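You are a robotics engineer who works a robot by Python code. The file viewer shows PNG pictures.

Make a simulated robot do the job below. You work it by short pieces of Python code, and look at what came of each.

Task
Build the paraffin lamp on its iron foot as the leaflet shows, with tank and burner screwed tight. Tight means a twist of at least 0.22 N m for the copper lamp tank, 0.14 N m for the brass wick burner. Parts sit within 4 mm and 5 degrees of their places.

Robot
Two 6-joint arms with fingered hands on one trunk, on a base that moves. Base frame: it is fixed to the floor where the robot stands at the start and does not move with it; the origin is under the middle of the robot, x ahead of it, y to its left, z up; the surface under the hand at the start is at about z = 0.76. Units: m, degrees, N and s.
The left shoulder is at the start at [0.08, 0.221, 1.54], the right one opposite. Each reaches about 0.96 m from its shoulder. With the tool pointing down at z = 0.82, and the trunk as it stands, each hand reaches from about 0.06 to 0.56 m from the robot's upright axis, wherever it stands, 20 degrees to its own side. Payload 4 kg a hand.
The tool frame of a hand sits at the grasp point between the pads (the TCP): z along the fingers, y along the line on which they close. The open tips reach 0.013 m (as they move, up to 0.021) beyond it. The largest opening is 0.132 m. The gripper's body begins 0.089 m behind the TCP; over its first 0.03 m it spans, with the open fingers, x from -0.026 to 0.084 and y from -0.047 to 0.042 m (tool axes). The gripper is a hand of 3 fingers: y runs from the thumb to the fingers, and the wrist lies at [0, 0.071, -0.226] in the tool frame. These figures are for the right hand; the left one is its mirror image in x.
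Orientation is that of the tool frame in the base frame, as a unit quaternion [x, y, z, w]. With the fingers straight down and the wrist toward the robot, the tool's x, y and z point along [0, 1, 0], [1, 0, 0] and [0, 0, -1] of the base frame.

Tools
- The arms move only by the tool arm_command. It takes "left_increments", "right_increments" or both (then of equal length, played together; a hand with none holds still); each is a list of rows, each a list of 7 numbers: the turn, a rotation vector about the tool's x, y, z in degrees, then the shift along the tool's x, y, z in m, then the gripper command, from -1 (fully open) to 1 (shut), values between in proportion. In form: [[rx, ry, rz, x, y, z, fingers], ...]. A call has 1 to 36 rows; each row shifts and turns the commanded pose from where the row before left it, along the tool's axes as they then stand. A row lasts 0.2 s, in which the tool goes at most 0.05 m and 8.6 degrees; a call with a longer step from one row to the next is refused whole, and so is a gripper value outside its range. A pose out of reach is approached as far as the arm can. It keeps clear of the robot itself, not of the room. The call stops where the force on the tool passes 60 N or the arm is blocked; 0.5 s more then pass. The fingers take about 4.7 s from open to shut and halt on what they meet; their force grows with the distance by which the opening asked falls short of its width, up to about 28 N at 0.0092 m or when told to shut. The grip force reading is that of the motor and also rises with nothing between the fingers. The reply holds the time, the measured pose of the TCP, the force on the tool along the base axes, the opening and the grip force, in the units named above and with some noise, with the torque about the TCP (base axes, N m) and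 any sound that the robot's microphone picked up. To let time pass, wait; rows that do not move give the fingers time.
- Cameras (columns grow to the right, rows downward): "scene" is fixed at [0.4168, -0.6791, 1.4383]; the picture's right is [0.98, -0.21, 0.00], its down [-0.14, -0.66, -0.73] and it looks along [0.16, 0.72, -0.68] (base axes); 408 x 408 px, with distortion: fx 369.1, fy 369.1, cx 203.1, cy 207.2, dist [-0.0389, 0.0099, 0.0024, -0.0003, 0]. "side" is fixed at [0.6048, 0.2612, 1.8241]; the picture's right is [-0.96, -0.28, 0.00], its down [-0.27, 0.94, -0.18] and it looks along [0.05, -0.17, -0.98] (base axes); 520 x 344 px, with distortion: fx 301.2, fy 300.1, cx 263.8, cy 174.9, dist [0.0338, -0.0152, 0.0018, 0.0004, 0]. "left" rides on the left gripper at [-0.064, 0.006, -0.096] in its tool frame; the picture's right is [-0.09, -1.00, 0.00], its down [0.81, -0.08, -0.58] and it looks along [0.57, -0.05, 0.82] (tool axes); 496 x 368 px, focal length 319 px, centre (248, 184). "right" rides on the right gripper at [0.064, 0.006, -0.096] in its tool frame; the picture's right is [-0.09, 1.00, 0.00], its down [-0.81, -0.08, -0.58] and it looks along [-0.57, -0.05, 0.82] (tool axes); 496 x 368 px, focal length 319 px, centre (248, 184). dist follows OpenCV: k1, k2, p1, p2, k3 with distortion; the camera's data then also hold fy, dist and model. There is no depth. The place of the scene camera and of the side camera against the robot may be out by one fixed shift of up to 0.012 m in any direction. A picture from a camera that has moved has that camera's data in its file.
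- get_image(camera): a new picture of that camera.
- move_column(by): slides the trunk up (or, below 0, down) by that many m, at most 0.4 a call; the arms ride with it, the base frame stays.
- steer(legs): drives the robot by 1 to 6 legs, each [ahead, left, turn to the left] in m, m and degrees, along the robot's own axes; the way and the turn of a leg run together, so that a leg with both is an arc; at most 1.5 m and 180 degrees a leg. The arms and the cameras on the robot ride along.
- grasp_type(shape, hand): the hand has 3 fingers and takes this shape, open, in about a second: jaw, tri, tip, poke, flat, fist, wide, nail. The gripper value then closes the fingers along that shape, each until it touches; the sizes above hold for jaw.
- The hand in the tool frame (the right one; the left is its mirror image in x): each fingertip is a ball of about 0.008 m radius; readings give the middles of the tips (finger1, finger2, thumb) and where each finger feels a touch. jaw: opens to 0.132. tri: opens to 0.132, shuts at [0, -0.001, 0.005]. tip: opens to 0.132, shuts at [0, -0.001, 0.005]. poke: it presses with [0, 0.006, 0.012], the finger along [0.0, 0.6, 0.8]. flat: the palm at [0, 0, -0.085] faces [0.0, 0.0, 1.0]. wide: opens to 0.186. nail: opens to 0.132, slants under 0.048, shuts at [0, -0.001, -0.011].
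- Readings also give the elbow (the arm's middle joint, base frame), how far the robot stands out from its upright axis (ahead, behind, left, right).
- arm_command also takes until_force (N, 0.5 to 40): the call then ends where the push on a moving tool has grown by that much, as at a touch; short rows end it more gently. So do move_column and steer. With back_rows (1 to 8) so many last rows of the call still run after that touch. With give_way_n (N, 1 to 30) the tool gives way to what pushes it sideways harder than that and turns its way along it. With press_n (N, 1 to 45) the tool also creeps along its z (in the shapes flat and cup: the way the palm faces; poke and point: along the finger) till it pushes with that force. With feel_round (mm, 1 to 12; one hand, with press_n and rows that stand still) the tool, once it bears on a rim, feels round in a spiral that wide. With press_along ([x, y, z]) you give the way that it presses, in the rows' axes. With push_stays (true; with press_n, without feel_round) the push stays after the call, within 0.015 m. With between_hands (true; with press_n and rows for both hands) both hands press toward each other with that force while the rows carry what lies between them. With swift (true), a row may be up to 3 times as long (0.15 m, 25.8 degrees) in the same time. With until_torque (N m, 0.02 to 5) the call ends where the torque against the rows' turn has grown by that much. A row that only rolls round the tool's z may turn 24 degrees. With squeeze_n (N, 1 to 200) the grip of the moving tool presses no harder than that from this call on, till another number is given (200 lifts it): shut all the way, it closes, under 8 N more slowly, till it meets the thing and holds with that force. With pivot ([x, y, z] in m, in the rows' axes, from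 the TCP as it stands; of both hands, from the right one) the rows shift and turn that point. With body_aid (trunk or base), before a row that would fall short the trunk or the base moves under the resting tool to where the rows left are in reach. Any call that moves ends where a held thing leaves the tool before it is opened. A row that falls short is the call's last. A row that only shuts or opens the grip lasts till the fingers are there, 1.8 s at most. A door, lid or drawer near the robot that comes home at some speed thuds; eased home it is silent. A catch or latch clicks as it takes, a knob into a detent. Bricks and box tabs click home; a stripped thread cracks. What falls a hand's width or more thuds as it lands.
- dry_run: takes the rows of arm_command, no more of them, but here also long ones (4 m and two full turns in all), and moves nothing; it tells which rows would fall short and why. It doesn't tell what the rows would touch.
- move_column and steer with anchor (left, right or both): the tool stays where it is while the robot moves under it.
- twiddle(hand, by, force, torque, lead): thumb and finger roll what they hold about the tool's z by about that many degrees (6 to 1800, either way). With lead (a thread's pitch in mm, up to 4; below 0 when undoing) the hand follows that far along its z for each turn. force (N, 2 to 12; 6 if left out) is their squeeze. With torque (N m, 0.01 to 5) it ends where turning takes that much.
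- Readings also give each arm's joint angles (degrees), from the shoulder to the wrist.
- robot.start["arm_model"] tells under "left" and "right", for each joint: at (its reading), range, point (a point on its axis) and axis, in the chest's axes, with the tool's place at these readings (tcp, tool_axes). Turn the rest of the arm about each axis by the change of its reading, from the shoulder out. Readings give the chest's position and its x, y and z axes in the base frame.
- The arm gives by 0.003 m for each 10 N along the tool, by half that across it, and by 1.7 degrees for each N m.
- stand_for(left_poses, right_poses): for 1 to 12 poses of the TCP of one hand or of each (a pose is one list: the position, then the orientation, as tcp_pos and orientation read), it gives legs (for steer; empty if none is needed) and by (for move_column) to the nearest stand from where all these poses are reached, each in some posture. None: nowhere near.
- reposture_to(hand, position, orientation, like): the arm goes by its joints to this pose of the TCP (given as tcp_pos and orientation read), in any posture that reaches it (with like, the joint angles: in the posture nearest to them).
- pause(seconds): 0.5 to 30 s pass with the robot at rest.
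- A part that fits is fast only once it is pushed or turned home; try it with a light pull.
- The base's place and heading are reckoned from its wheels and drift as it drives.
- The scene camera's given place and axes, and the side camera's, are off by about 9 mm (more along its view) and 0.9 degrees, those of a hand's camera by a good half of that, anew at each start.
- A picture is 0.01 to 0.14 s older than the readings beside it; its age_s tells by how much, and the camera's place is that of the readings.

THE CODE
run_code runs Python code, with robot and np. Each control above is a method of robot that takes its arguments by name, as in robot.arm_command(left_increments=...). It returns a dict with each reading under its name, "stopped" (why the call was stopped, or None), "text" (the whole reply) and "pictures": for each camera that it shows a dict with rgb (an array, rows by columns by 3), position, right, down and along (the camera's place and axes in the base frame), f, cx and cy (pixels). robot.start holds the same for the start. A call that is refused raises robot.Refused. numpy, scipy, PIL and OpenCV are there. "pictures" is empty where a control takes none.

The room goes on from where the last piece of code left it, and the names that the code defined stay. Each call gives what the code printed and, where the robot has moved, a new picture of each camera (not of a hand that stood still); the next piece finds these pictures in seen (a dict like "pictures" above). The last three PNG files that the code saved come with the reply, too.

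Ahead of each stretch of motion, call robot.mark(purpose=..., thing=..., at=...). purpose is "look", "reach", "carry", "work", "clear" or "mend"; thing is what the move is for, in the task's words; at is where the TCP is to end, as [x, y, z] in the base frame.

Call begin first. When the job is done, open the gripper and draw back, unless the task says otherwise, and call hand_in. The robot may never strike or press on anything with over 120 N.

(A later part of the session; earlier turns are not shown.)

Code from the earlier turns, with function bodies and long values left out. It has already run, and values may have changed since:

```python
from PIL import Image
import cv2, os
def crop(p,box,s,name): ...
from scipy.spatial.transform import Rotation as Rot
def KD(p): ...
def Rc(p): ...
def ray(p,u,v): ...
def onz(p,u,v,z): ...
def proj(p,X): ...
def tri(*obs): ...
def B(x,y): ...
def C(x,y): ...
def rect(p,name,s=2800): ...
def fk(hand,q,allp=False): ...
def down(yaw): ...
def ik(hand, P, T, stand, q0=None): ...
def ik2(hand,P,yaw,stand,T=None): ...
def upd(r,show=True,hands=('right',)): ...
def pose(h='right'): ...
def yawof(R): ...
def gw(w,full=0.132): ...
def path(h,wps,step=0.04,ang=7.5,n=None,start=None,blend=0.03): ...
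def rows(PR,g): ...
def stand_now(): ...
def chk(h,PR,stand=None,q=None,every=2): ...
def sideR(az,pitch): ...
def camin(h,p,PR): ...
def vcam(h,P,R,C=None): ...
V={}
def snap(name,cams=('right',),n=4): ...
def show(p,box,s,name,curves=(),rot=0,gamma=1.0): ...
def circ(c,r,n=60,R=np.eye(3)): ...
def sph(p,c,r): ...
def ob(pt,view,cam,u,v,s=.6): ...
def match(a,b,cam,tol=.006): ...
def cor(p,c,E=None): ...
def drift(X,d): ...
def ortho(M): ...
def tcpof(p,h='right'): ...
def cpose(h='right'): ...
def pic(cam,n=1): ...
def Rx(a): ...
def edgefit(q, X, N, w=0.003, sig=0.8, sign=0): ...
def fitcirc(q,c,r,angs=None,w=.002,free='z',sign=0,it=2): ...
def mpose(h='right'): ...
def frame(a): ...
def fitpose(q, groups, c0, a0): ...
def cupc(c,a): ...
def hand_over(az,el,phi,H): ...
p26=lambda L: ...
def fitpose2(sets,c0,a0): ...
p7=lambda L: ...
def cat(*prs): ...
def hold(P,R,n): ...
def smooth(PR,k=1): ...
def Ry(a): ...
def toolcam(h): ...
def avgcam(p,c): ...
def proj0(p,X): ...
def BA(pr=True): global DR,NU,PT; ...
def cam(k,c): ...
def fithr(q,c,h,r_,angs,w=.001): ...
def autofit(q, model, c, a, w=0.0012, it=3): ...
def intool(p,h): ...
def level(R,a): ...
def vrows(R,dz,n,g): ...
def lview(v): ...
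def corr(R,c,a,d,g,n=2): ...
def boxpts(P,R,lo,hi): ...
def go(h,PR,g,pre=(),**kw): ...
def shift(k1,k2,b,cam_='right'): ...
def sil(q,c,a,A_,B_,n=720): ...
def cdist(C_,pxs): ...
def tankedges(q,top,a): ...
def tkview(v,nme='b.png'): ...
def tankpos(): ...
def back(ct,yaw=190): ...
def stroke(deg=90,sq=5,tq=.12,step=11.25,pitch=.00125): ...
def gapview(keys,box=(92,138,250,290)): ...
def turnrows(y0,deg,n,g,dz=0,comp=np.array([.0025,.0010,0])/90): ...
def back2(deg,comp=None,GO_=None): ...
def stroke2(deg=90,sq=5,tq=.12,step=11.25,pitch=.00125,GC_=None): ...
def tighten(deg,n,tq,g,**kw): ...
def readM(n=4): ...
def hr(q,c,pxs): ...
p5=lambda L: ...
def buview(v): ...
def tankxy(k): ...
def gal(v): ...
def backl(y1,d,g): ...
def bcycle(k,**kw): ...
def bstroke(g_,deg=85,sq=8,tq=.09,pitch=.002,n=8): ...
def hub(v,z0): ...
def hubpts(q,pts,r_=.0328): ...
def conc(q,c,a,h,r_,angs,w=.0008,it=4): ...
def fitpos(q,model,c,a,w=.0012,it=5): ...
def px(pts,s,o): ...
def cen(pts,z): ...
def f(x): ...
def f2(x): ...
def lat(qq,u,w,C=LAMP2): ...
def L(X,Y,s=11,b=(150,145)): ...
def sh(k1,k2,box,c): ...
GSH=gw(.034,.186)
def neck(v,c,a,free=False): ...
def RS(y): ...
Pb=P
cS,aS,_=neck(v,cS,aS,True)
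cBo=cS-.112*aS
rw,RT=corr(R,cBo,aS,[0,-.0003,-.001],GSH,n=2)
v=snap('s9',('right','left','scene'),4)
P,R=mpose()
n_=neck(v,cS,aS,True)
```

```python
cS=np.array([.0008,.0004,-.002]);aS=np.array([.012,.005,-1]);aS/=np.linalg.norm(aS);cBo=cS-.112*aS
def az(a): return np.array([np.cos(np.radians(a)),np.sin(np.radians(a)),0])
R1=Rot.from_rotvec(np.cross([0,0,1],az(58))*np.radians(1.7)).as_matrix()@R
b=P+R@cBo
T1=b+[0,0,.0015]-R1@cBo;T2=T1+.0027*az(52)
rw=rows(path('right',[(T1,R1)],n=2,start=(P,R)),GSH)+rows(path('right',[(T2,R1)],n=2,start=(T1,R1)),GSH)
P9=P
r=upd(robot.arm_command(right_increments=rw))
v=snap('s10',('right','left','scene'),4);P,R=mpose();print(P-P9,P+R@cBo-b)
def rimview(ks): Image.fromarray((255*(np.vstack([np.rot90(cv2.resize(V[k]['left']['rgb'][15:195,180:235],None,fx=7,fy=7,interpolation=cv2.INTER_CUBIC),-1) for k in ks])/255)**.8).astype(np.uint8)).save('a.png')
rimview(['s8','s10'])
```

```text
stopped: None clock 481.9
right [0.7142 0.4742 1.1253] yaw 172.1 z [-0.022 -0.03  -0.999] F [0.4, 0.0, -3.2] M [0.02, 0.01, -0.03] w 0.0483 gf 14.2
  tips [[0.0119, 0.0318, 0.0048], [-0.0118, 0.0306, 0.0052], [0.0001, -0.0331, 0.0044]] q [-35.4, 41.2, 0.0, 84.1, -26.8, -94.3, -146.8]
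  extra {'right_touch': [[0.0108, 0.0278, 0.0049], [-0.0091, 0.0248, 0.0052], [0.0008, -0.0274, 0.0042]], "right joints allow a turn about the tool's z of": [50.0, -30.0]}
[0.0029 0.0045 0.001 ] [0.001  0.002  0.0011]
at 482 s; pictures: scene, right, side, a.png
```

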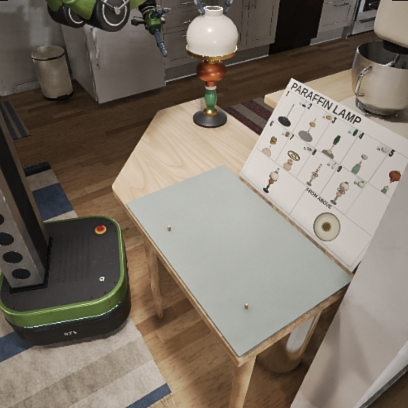

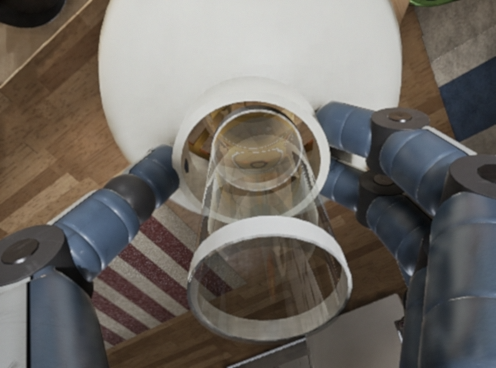

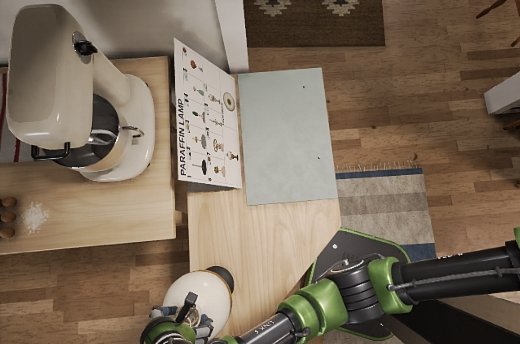

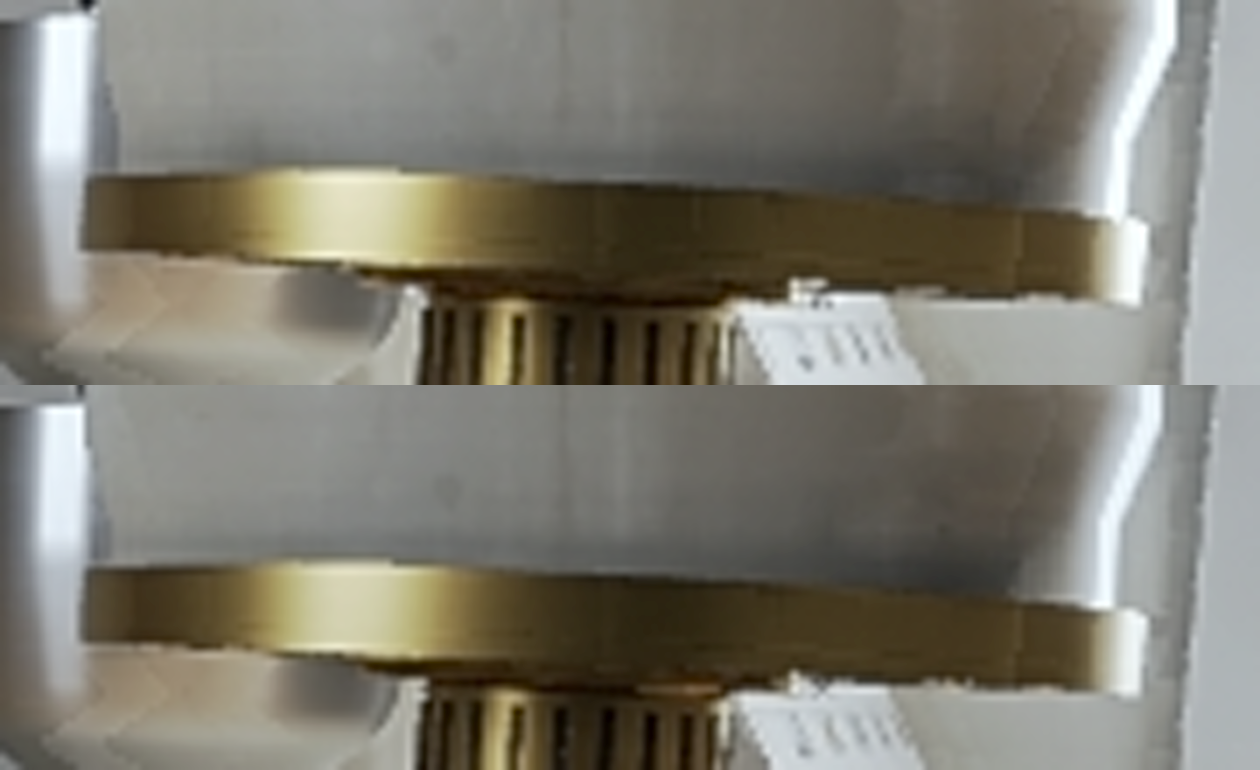

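```python
P10=P
r=upd(robot.arm_command(right_increments=vrows(R,-.0009,4,GSH),until_force=4))
v=snap('s11',('right','left','scene'),4);P,R=mpose();print(P-P10)
rimview(['s10','s11'])
```

```text
stopped: None clock 483.3
right [0.7152 0.4732 1.1214] yaw 172.1 z [-0.022 -0.03  -0.999] F [-0.1, 0.8, -4.3] M [0.0, -0.01, -0.02] w 0.0483 gf 13.9
  tips [[0.0119, 0.0318, 0.0048], [-0.0118, 0.0306, 0.0052], [0.0001, -0.0331, 0.0044]] q [-35.4, 40.8, 0.0, 84.1, -26.8, -94.0, -146.6]
  extra {'right_touch': [[0.0106, 0.0262, 0.004], [-0.009, 0.0252, 0.0047], [0.0011, -0.0266, 0.0038]], "right joints allow a turn about the tool's z of": [50.0, -30.0]}
[ 0.0009 -0.0009 -0.0034]
at 483 s; pictures: scene, right, side, a.png
```

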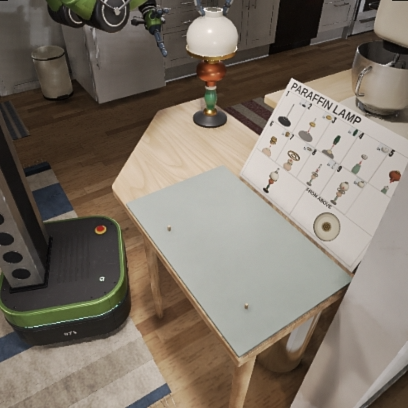

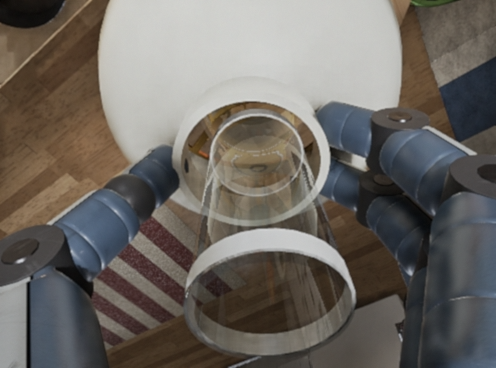

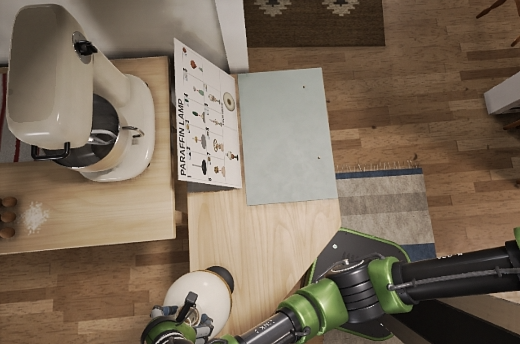

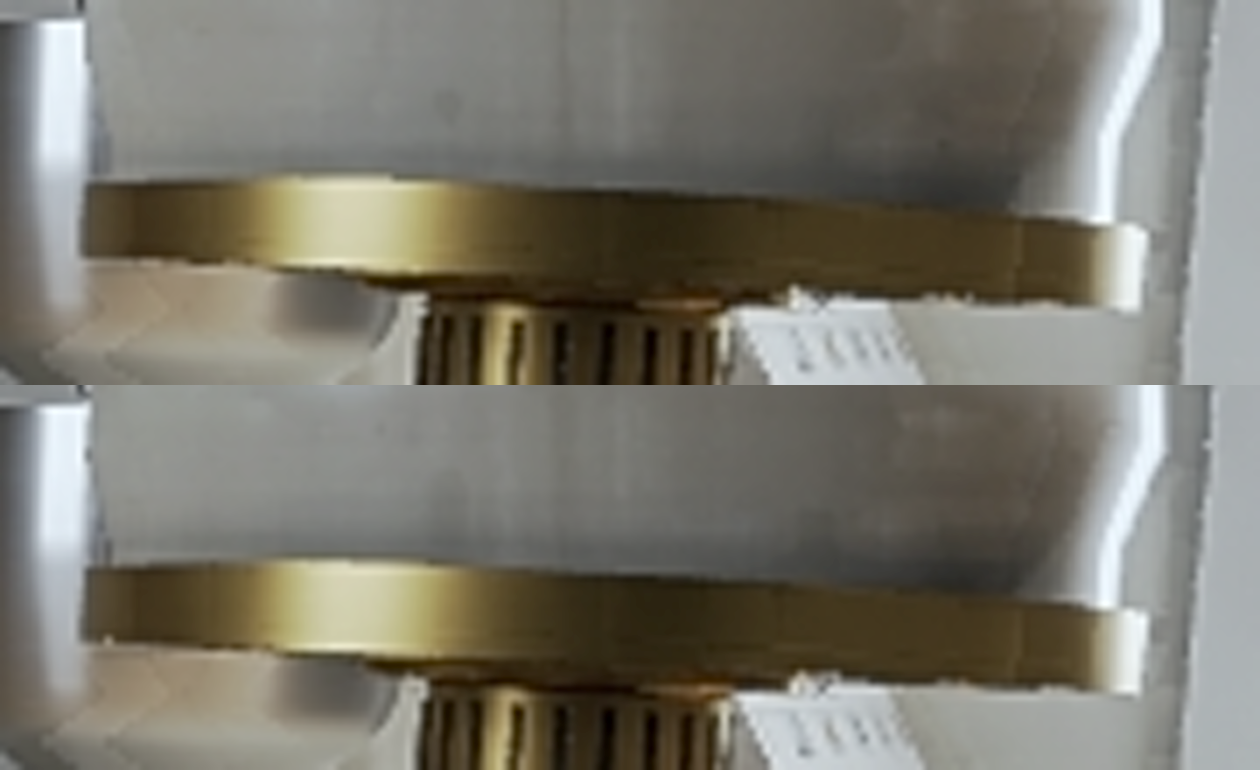

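```python
R1=Rot.from_rotvec(np.cross([0,0,1],az(52))*np.radians(-1.4)).as_matrix()@R
b=P+R@cBo
T0=P+[0,0,-.001];T1=b+[0,0,-.0025]-R1@cBo
rw=vrows(R,-.001,1,GSH)+rows(path('right',[(T1,R1)],n=3,start=(T0,R)),GSH)+vrows(R1,-.0007,7,GSH)
r=upd(robot.arm_command(right_increments=rw,until_force=5))
v=snap('s12',('right','left','scene'),4);P,R=mpose();print(P-P10)
rimview(['s7','s11','s12'])
Image.fromarray(np.hstack([cv2.resize(V[k]['scene']['rgb'][0:75,180:245],None,fx=10,fy=10,interpolation=cv2.INTER_CUBIC) for k in ['s8','s12']])).save('b.png')
```

```text
stopped: stopped in row 10 (right hand): the force on the tool changed by as much as was asked; the commanded pose now lies on the row's line, as far along as the tool got clock 485.8
right [0.7131 0.4716 1.1188] yaw 172.0 z [-0.007 -0.014 -1.   ] F [-0.9, 0.3, -0.9] M [0.01, 0.01, -0.05] w 0.0483 gf 13.8
  tips [[0.0119, 0.0318, 0.0048], [-0.0118, 0.0306, 0.0052], [0.0001, -0.0331, 0.0044]] q [-35.2, 39.7, 0.0, 85.6, -26.4, -93.3, -146.3]
  extra {'right_touch': [[0.0109, 0.0272, 0.005], [-0.0089, 0.0249, 0.0046], [0.0007, -0.0273, 0.0044]], "right joints allow a turn about the tool's z of": [50.0, -30.0], 'stopped in row 10 (right hand)': "the force on the tool changed by as much as was asked; the commanded pose now lies on the row's line, as far along as the tool got"}
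[-0.0006 -0.0032 -0.0062]
at 486 s; pictures: scene, side, a.png, b.png
```

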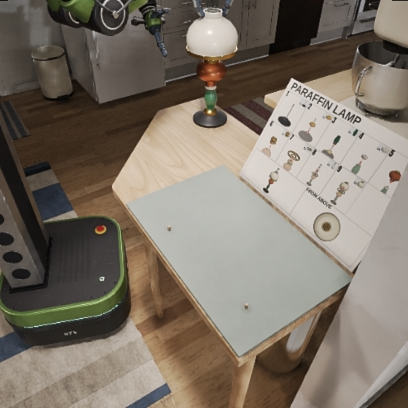

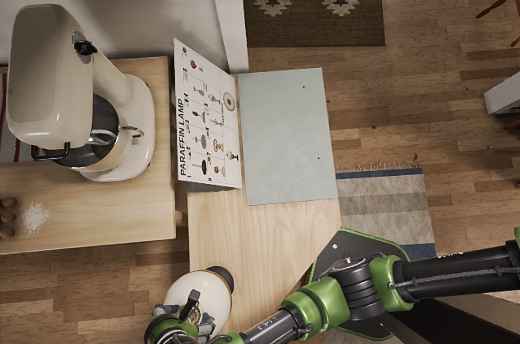

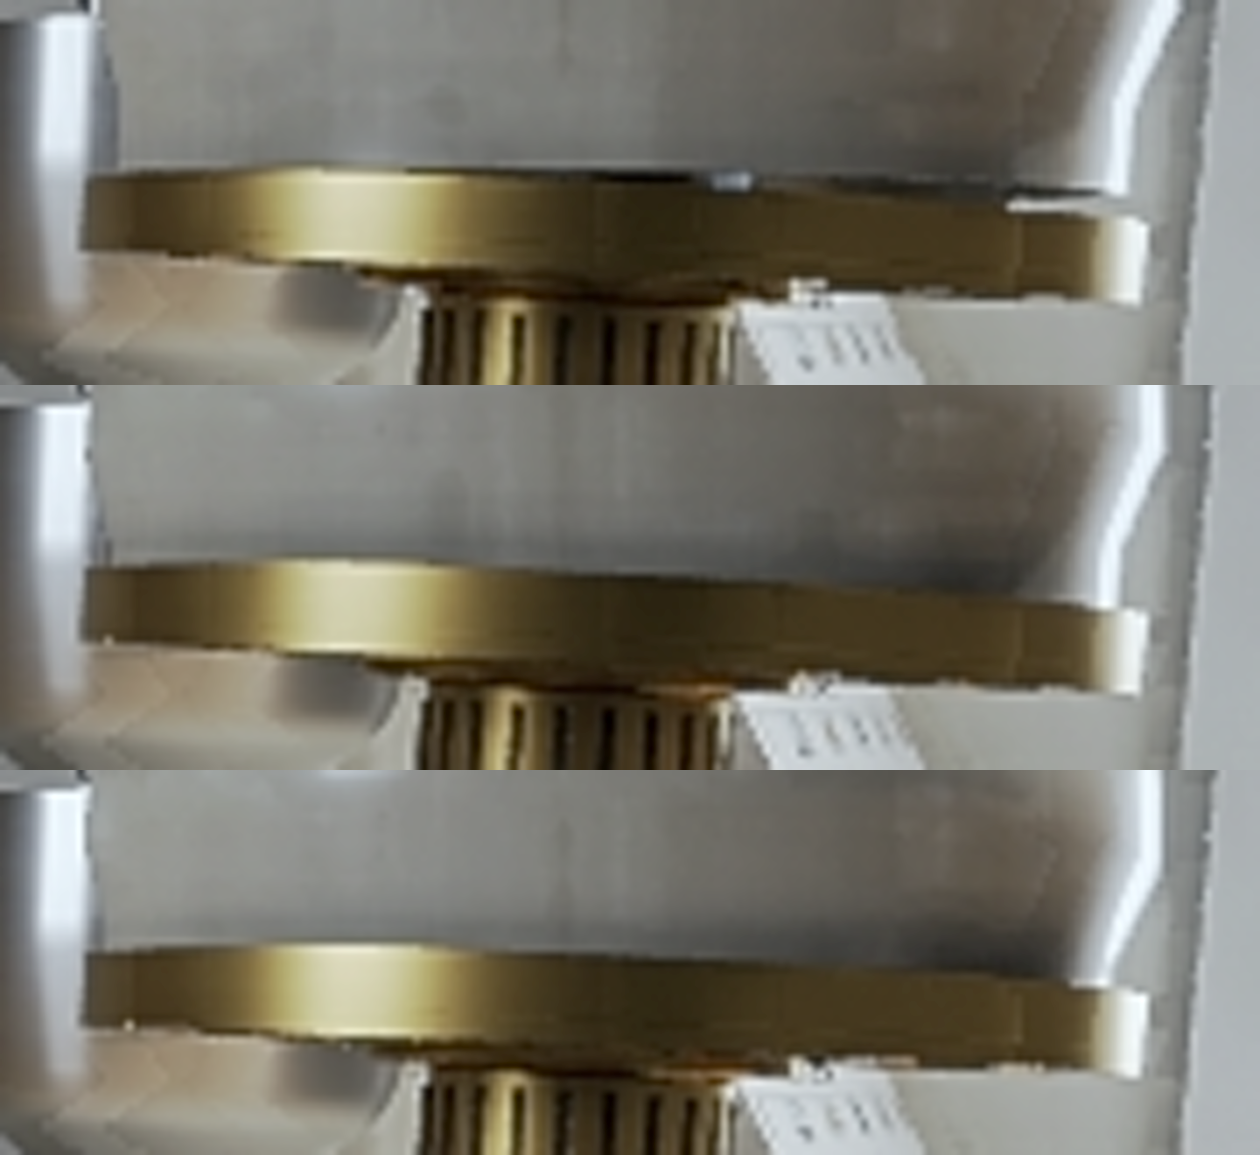

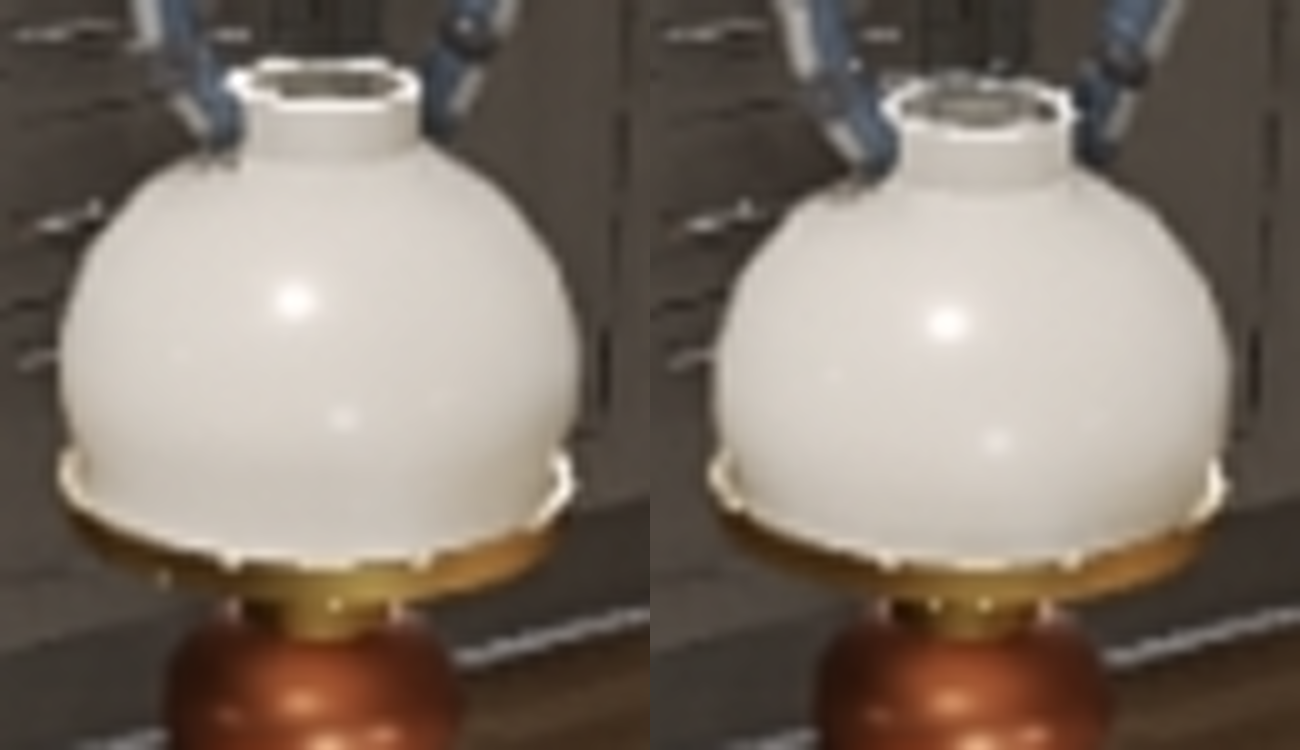

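```python
G9=gw(.074,.186)
robot.mark(purpose='clear',thing='white lamp shade',at=[.70,.22,1.19])
A1=path('right',[(P+[0,0,.102],down(171))],n=5,start=(P,R))
r=go('right',A1,G9,pre=[[0,0,0,0,0,0,G9]])
v=snap('f0',('right','left'),4)
PR=smooth(path('right',[([.712,.40,1.225],down(168)),([.70,.22,1.19],down(157))],step=.04),1)
r=go('right',PR,gw(.11,.186))
v=snap('f1',('right','left','scene','side'),5)
show(V['f0']['right'],(80,0,420,260),3.2,'a.png',gamma=1)
show(v['left'],(20,0,496,230),3,'b.png',rot=-1,gamma=.75)
show(v['scene'],(165,0,260,140),8,'c.png',gamma=.9)
```

```text
stopped: None clock 488.6
right [0.7125 0.4715 1.222 ] yaw 171.1 z [ 0.  0. -1.] F [0.2, -0.5, 0.7] M [-0.03, 0.0, 0.03] w 0.0726 gf 0.1
  tips [[0.0121, 0.0436, 0.005], [-0.0121, 0.0447, 0.0044], [-0.0005, -0.0457, 0.0047]] q [-35.1, 48.3, 0.0, 88.9, -27.1, -103.6, -150.5]
  extra {"right joints allow a turn about the tool's z of": [30.0, -30.0]}
stopped: None clock 490.8
right [0.6988 0.2213 1.1875] yaw 156.9 z [ 0.002  0.004 -1.   ] F [0.6, -0.2, -0.7] M [-0.01, 0.02, 0.03] w 0.1095 gf 0.1
  tips [[0.0125, 0.0633, 0.0045], [-0.0114, 0.0621, 0.0051], [0.0004, -0.0646, 0.0038]] q [-11.4, 33.4, 0.0, 111.9, -22.1, -108.6, -159.4]
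  extra {"right joints allow a turn about the tool's z of": [20.0, -20.0]}
at 491 s; pictures: scene, right, side, a.png, b.png, c.png
```

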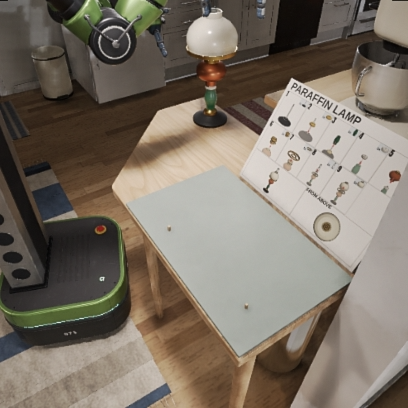

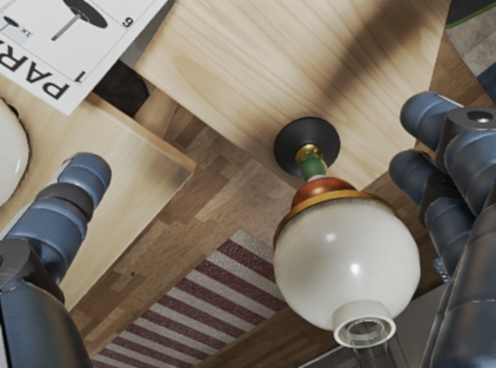

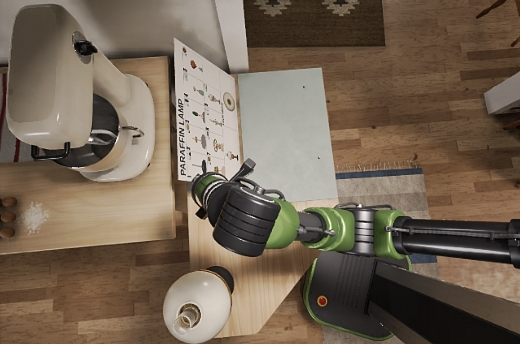

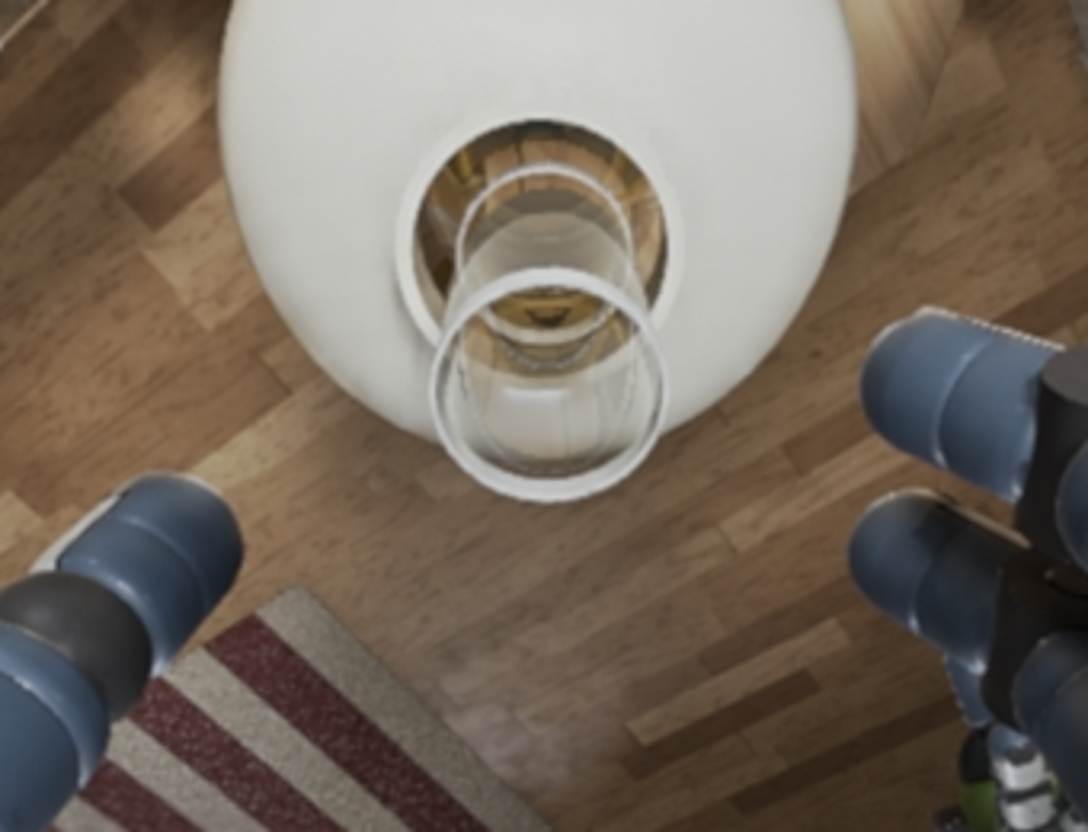

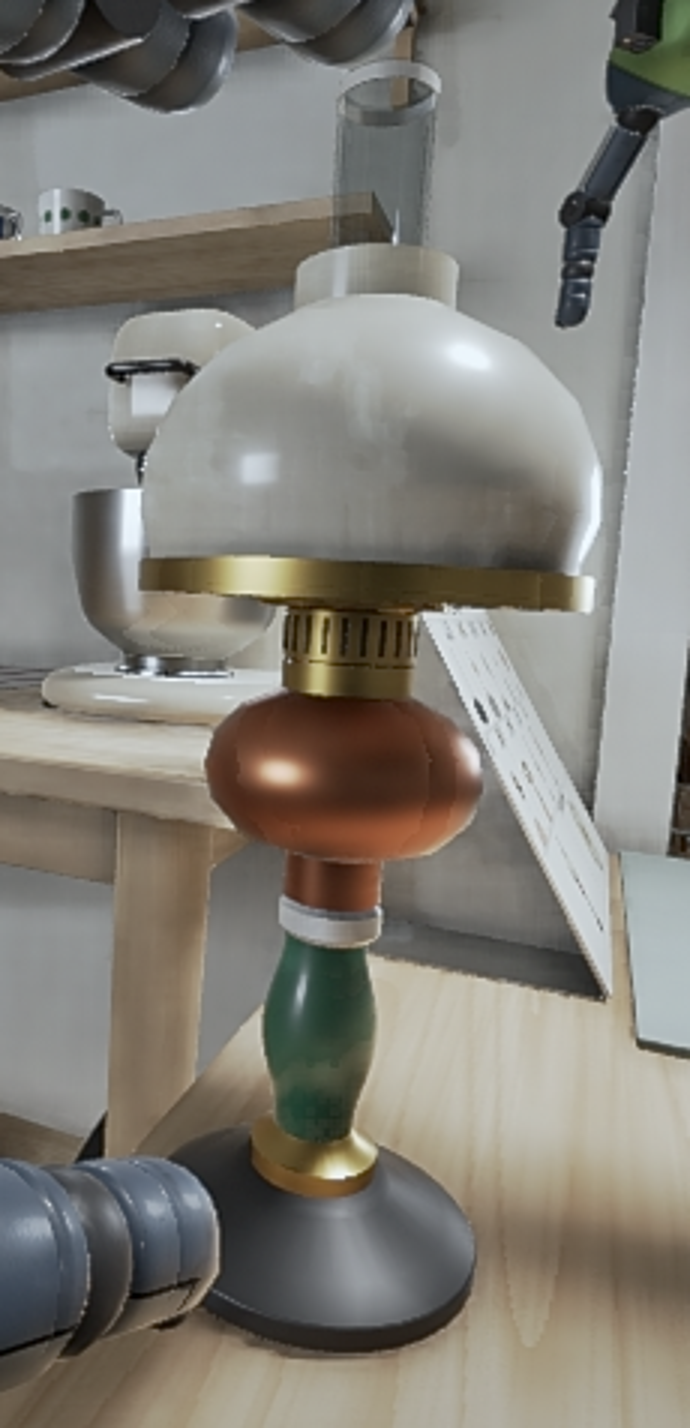

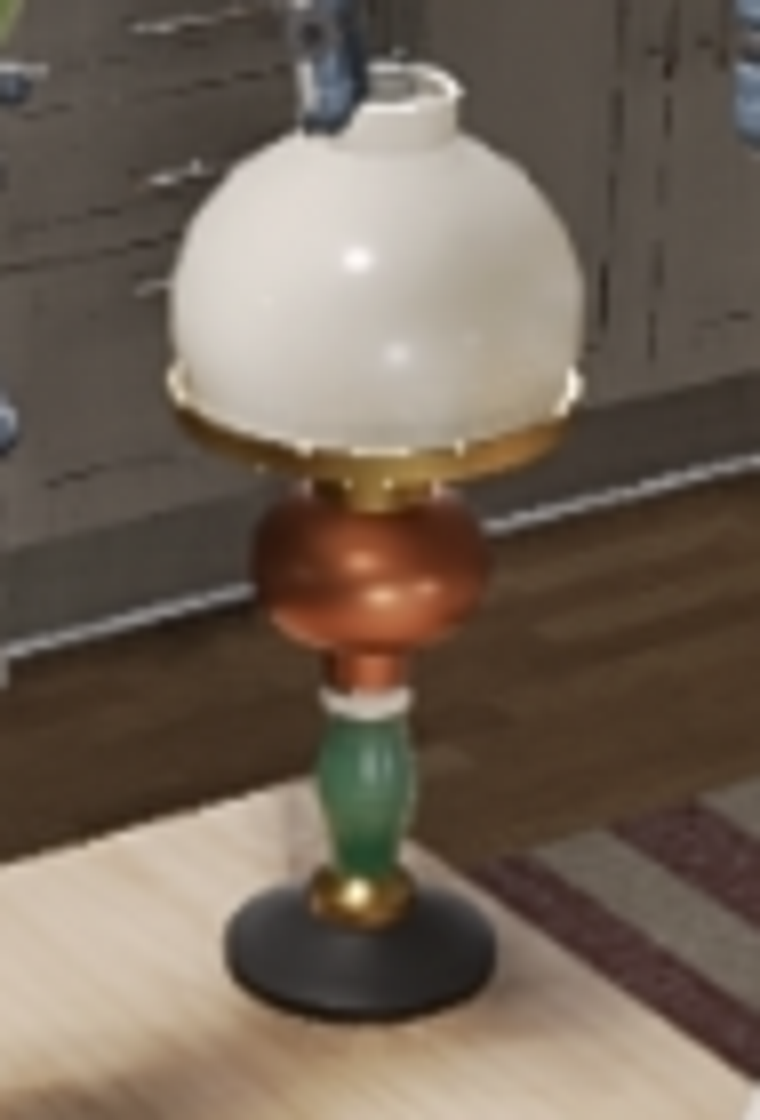

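```python
q=intool(V['f0']['right'],'right');PP,RR=V['f0']['right']['tcp'];uu=RR.T@[0,0,1.]
for nm,pts,z in [('neck',px([(413,245),(668,240),(541,120),(450,150),(632,152)],3.2,(80,0)),1.1215),('chim mid',px([(457,255),(635,252),(547,168),(546,338)],3.2,(80,0)),1.1165),('chim top',px([(429,388),(670,385),(550,277),(548,491)],3.2,(80,0)),1.1805)]:
    x=cen(pts,PP[2]-z);print(nm,PP+RR@[x[0],x[1],PP[2]-z],x[2])
Image.fromarray((255*(np.vstack([np.rot90(cv2.resize(V[k]['left']['rgb'][15:195,190:255],None,fx=7,fy=7,interpolation=cv2.INTER_CUBIC),-1) for k in ['b36','r19','f1']])/255)**.7).astype(np.uint8)).save('a.png')
Image.fromarray(np.hstack([cv2.resize(a,None,fx=1.8,fy=1.8,interpolation=cv2.INTER_CUBIC) for a in (robot.start['pictures']['scene']['rgb'],V['f1']['scene']['rgb'])])).save('b.png')
show(V['c0']['right'],(30,25,125,115),9,'c.png',rot=2)
```

```text
neck [0.7123 0.4703 1.1215] 0.024810901875507507
chim mid [0.7117 0.4724 1.1165] 0.017252219412744175
chim top [0.7119 0.4725 1.1805] 0.01735730010825845
at 491 s; pictures: a.png, b.png, c.png
```

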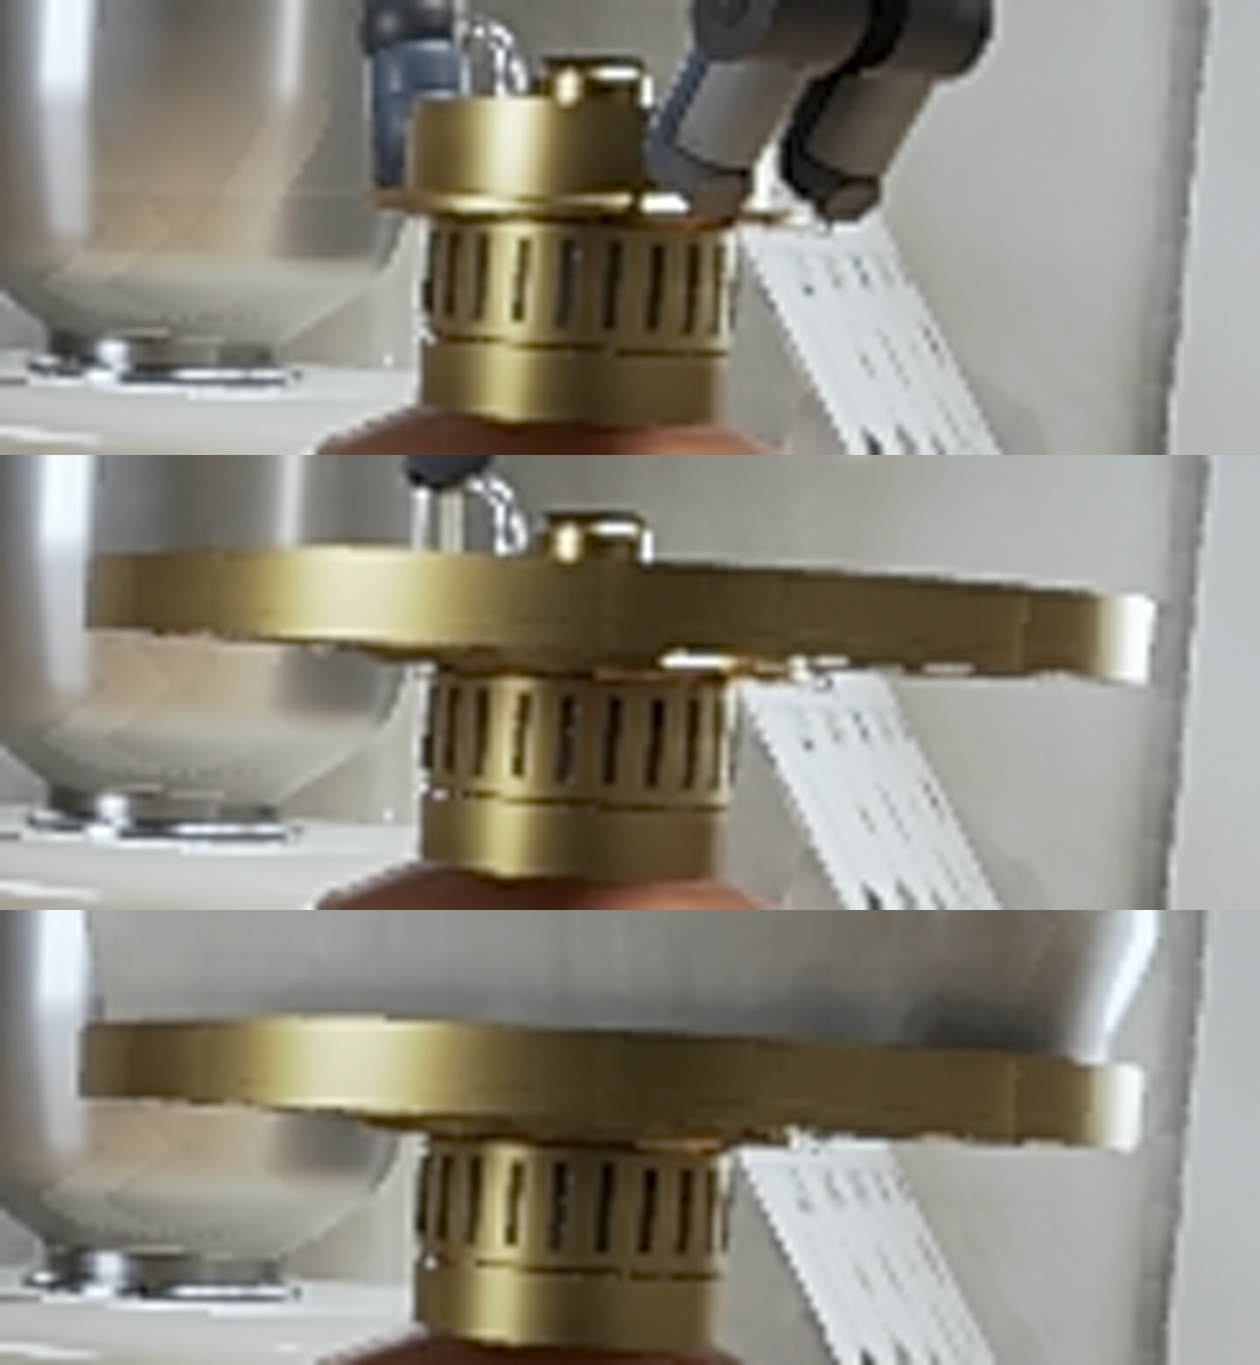

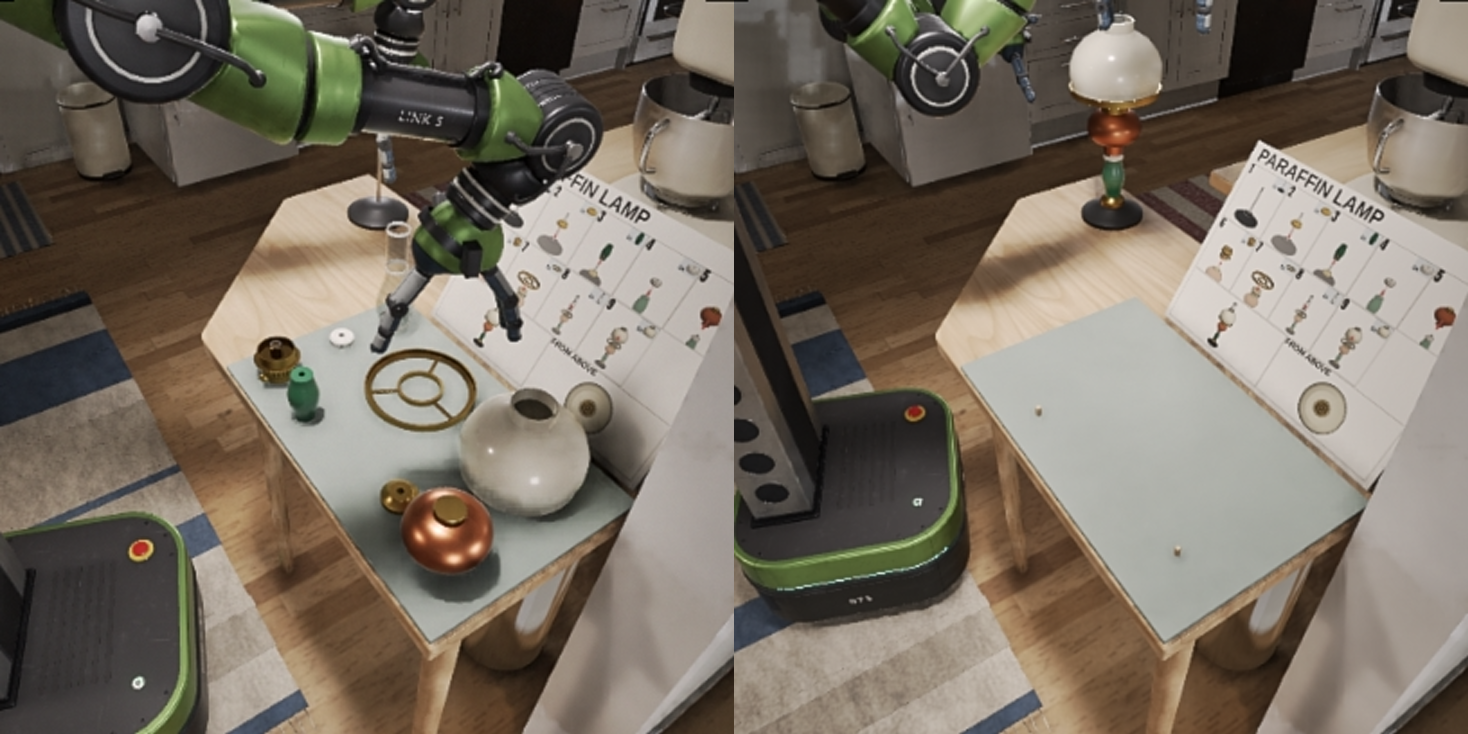

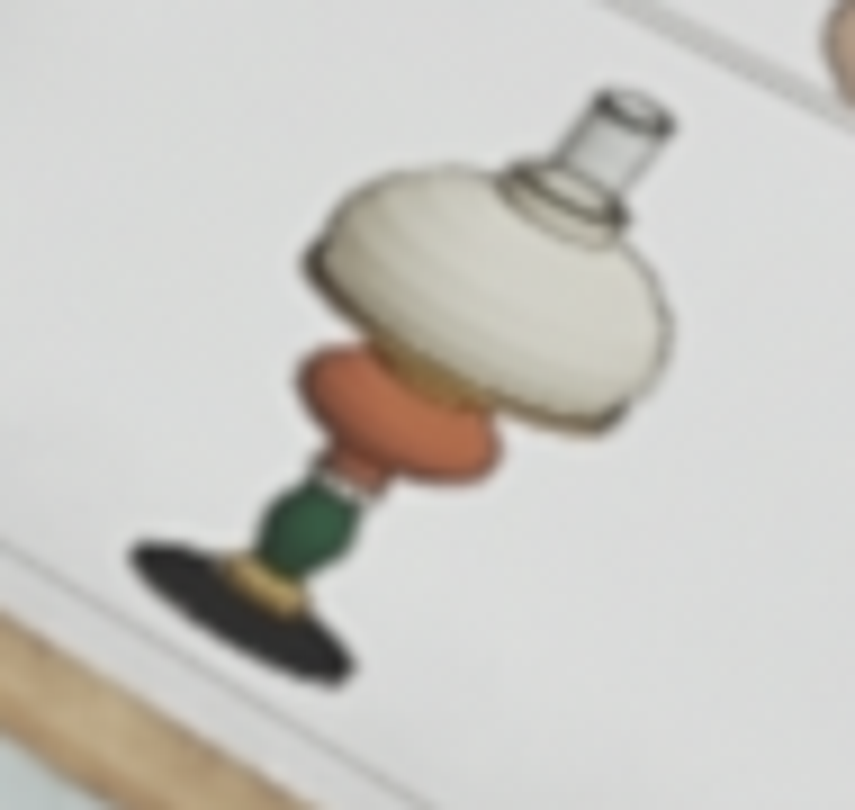

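Request:
hand_in()

```text
Handed in.
```

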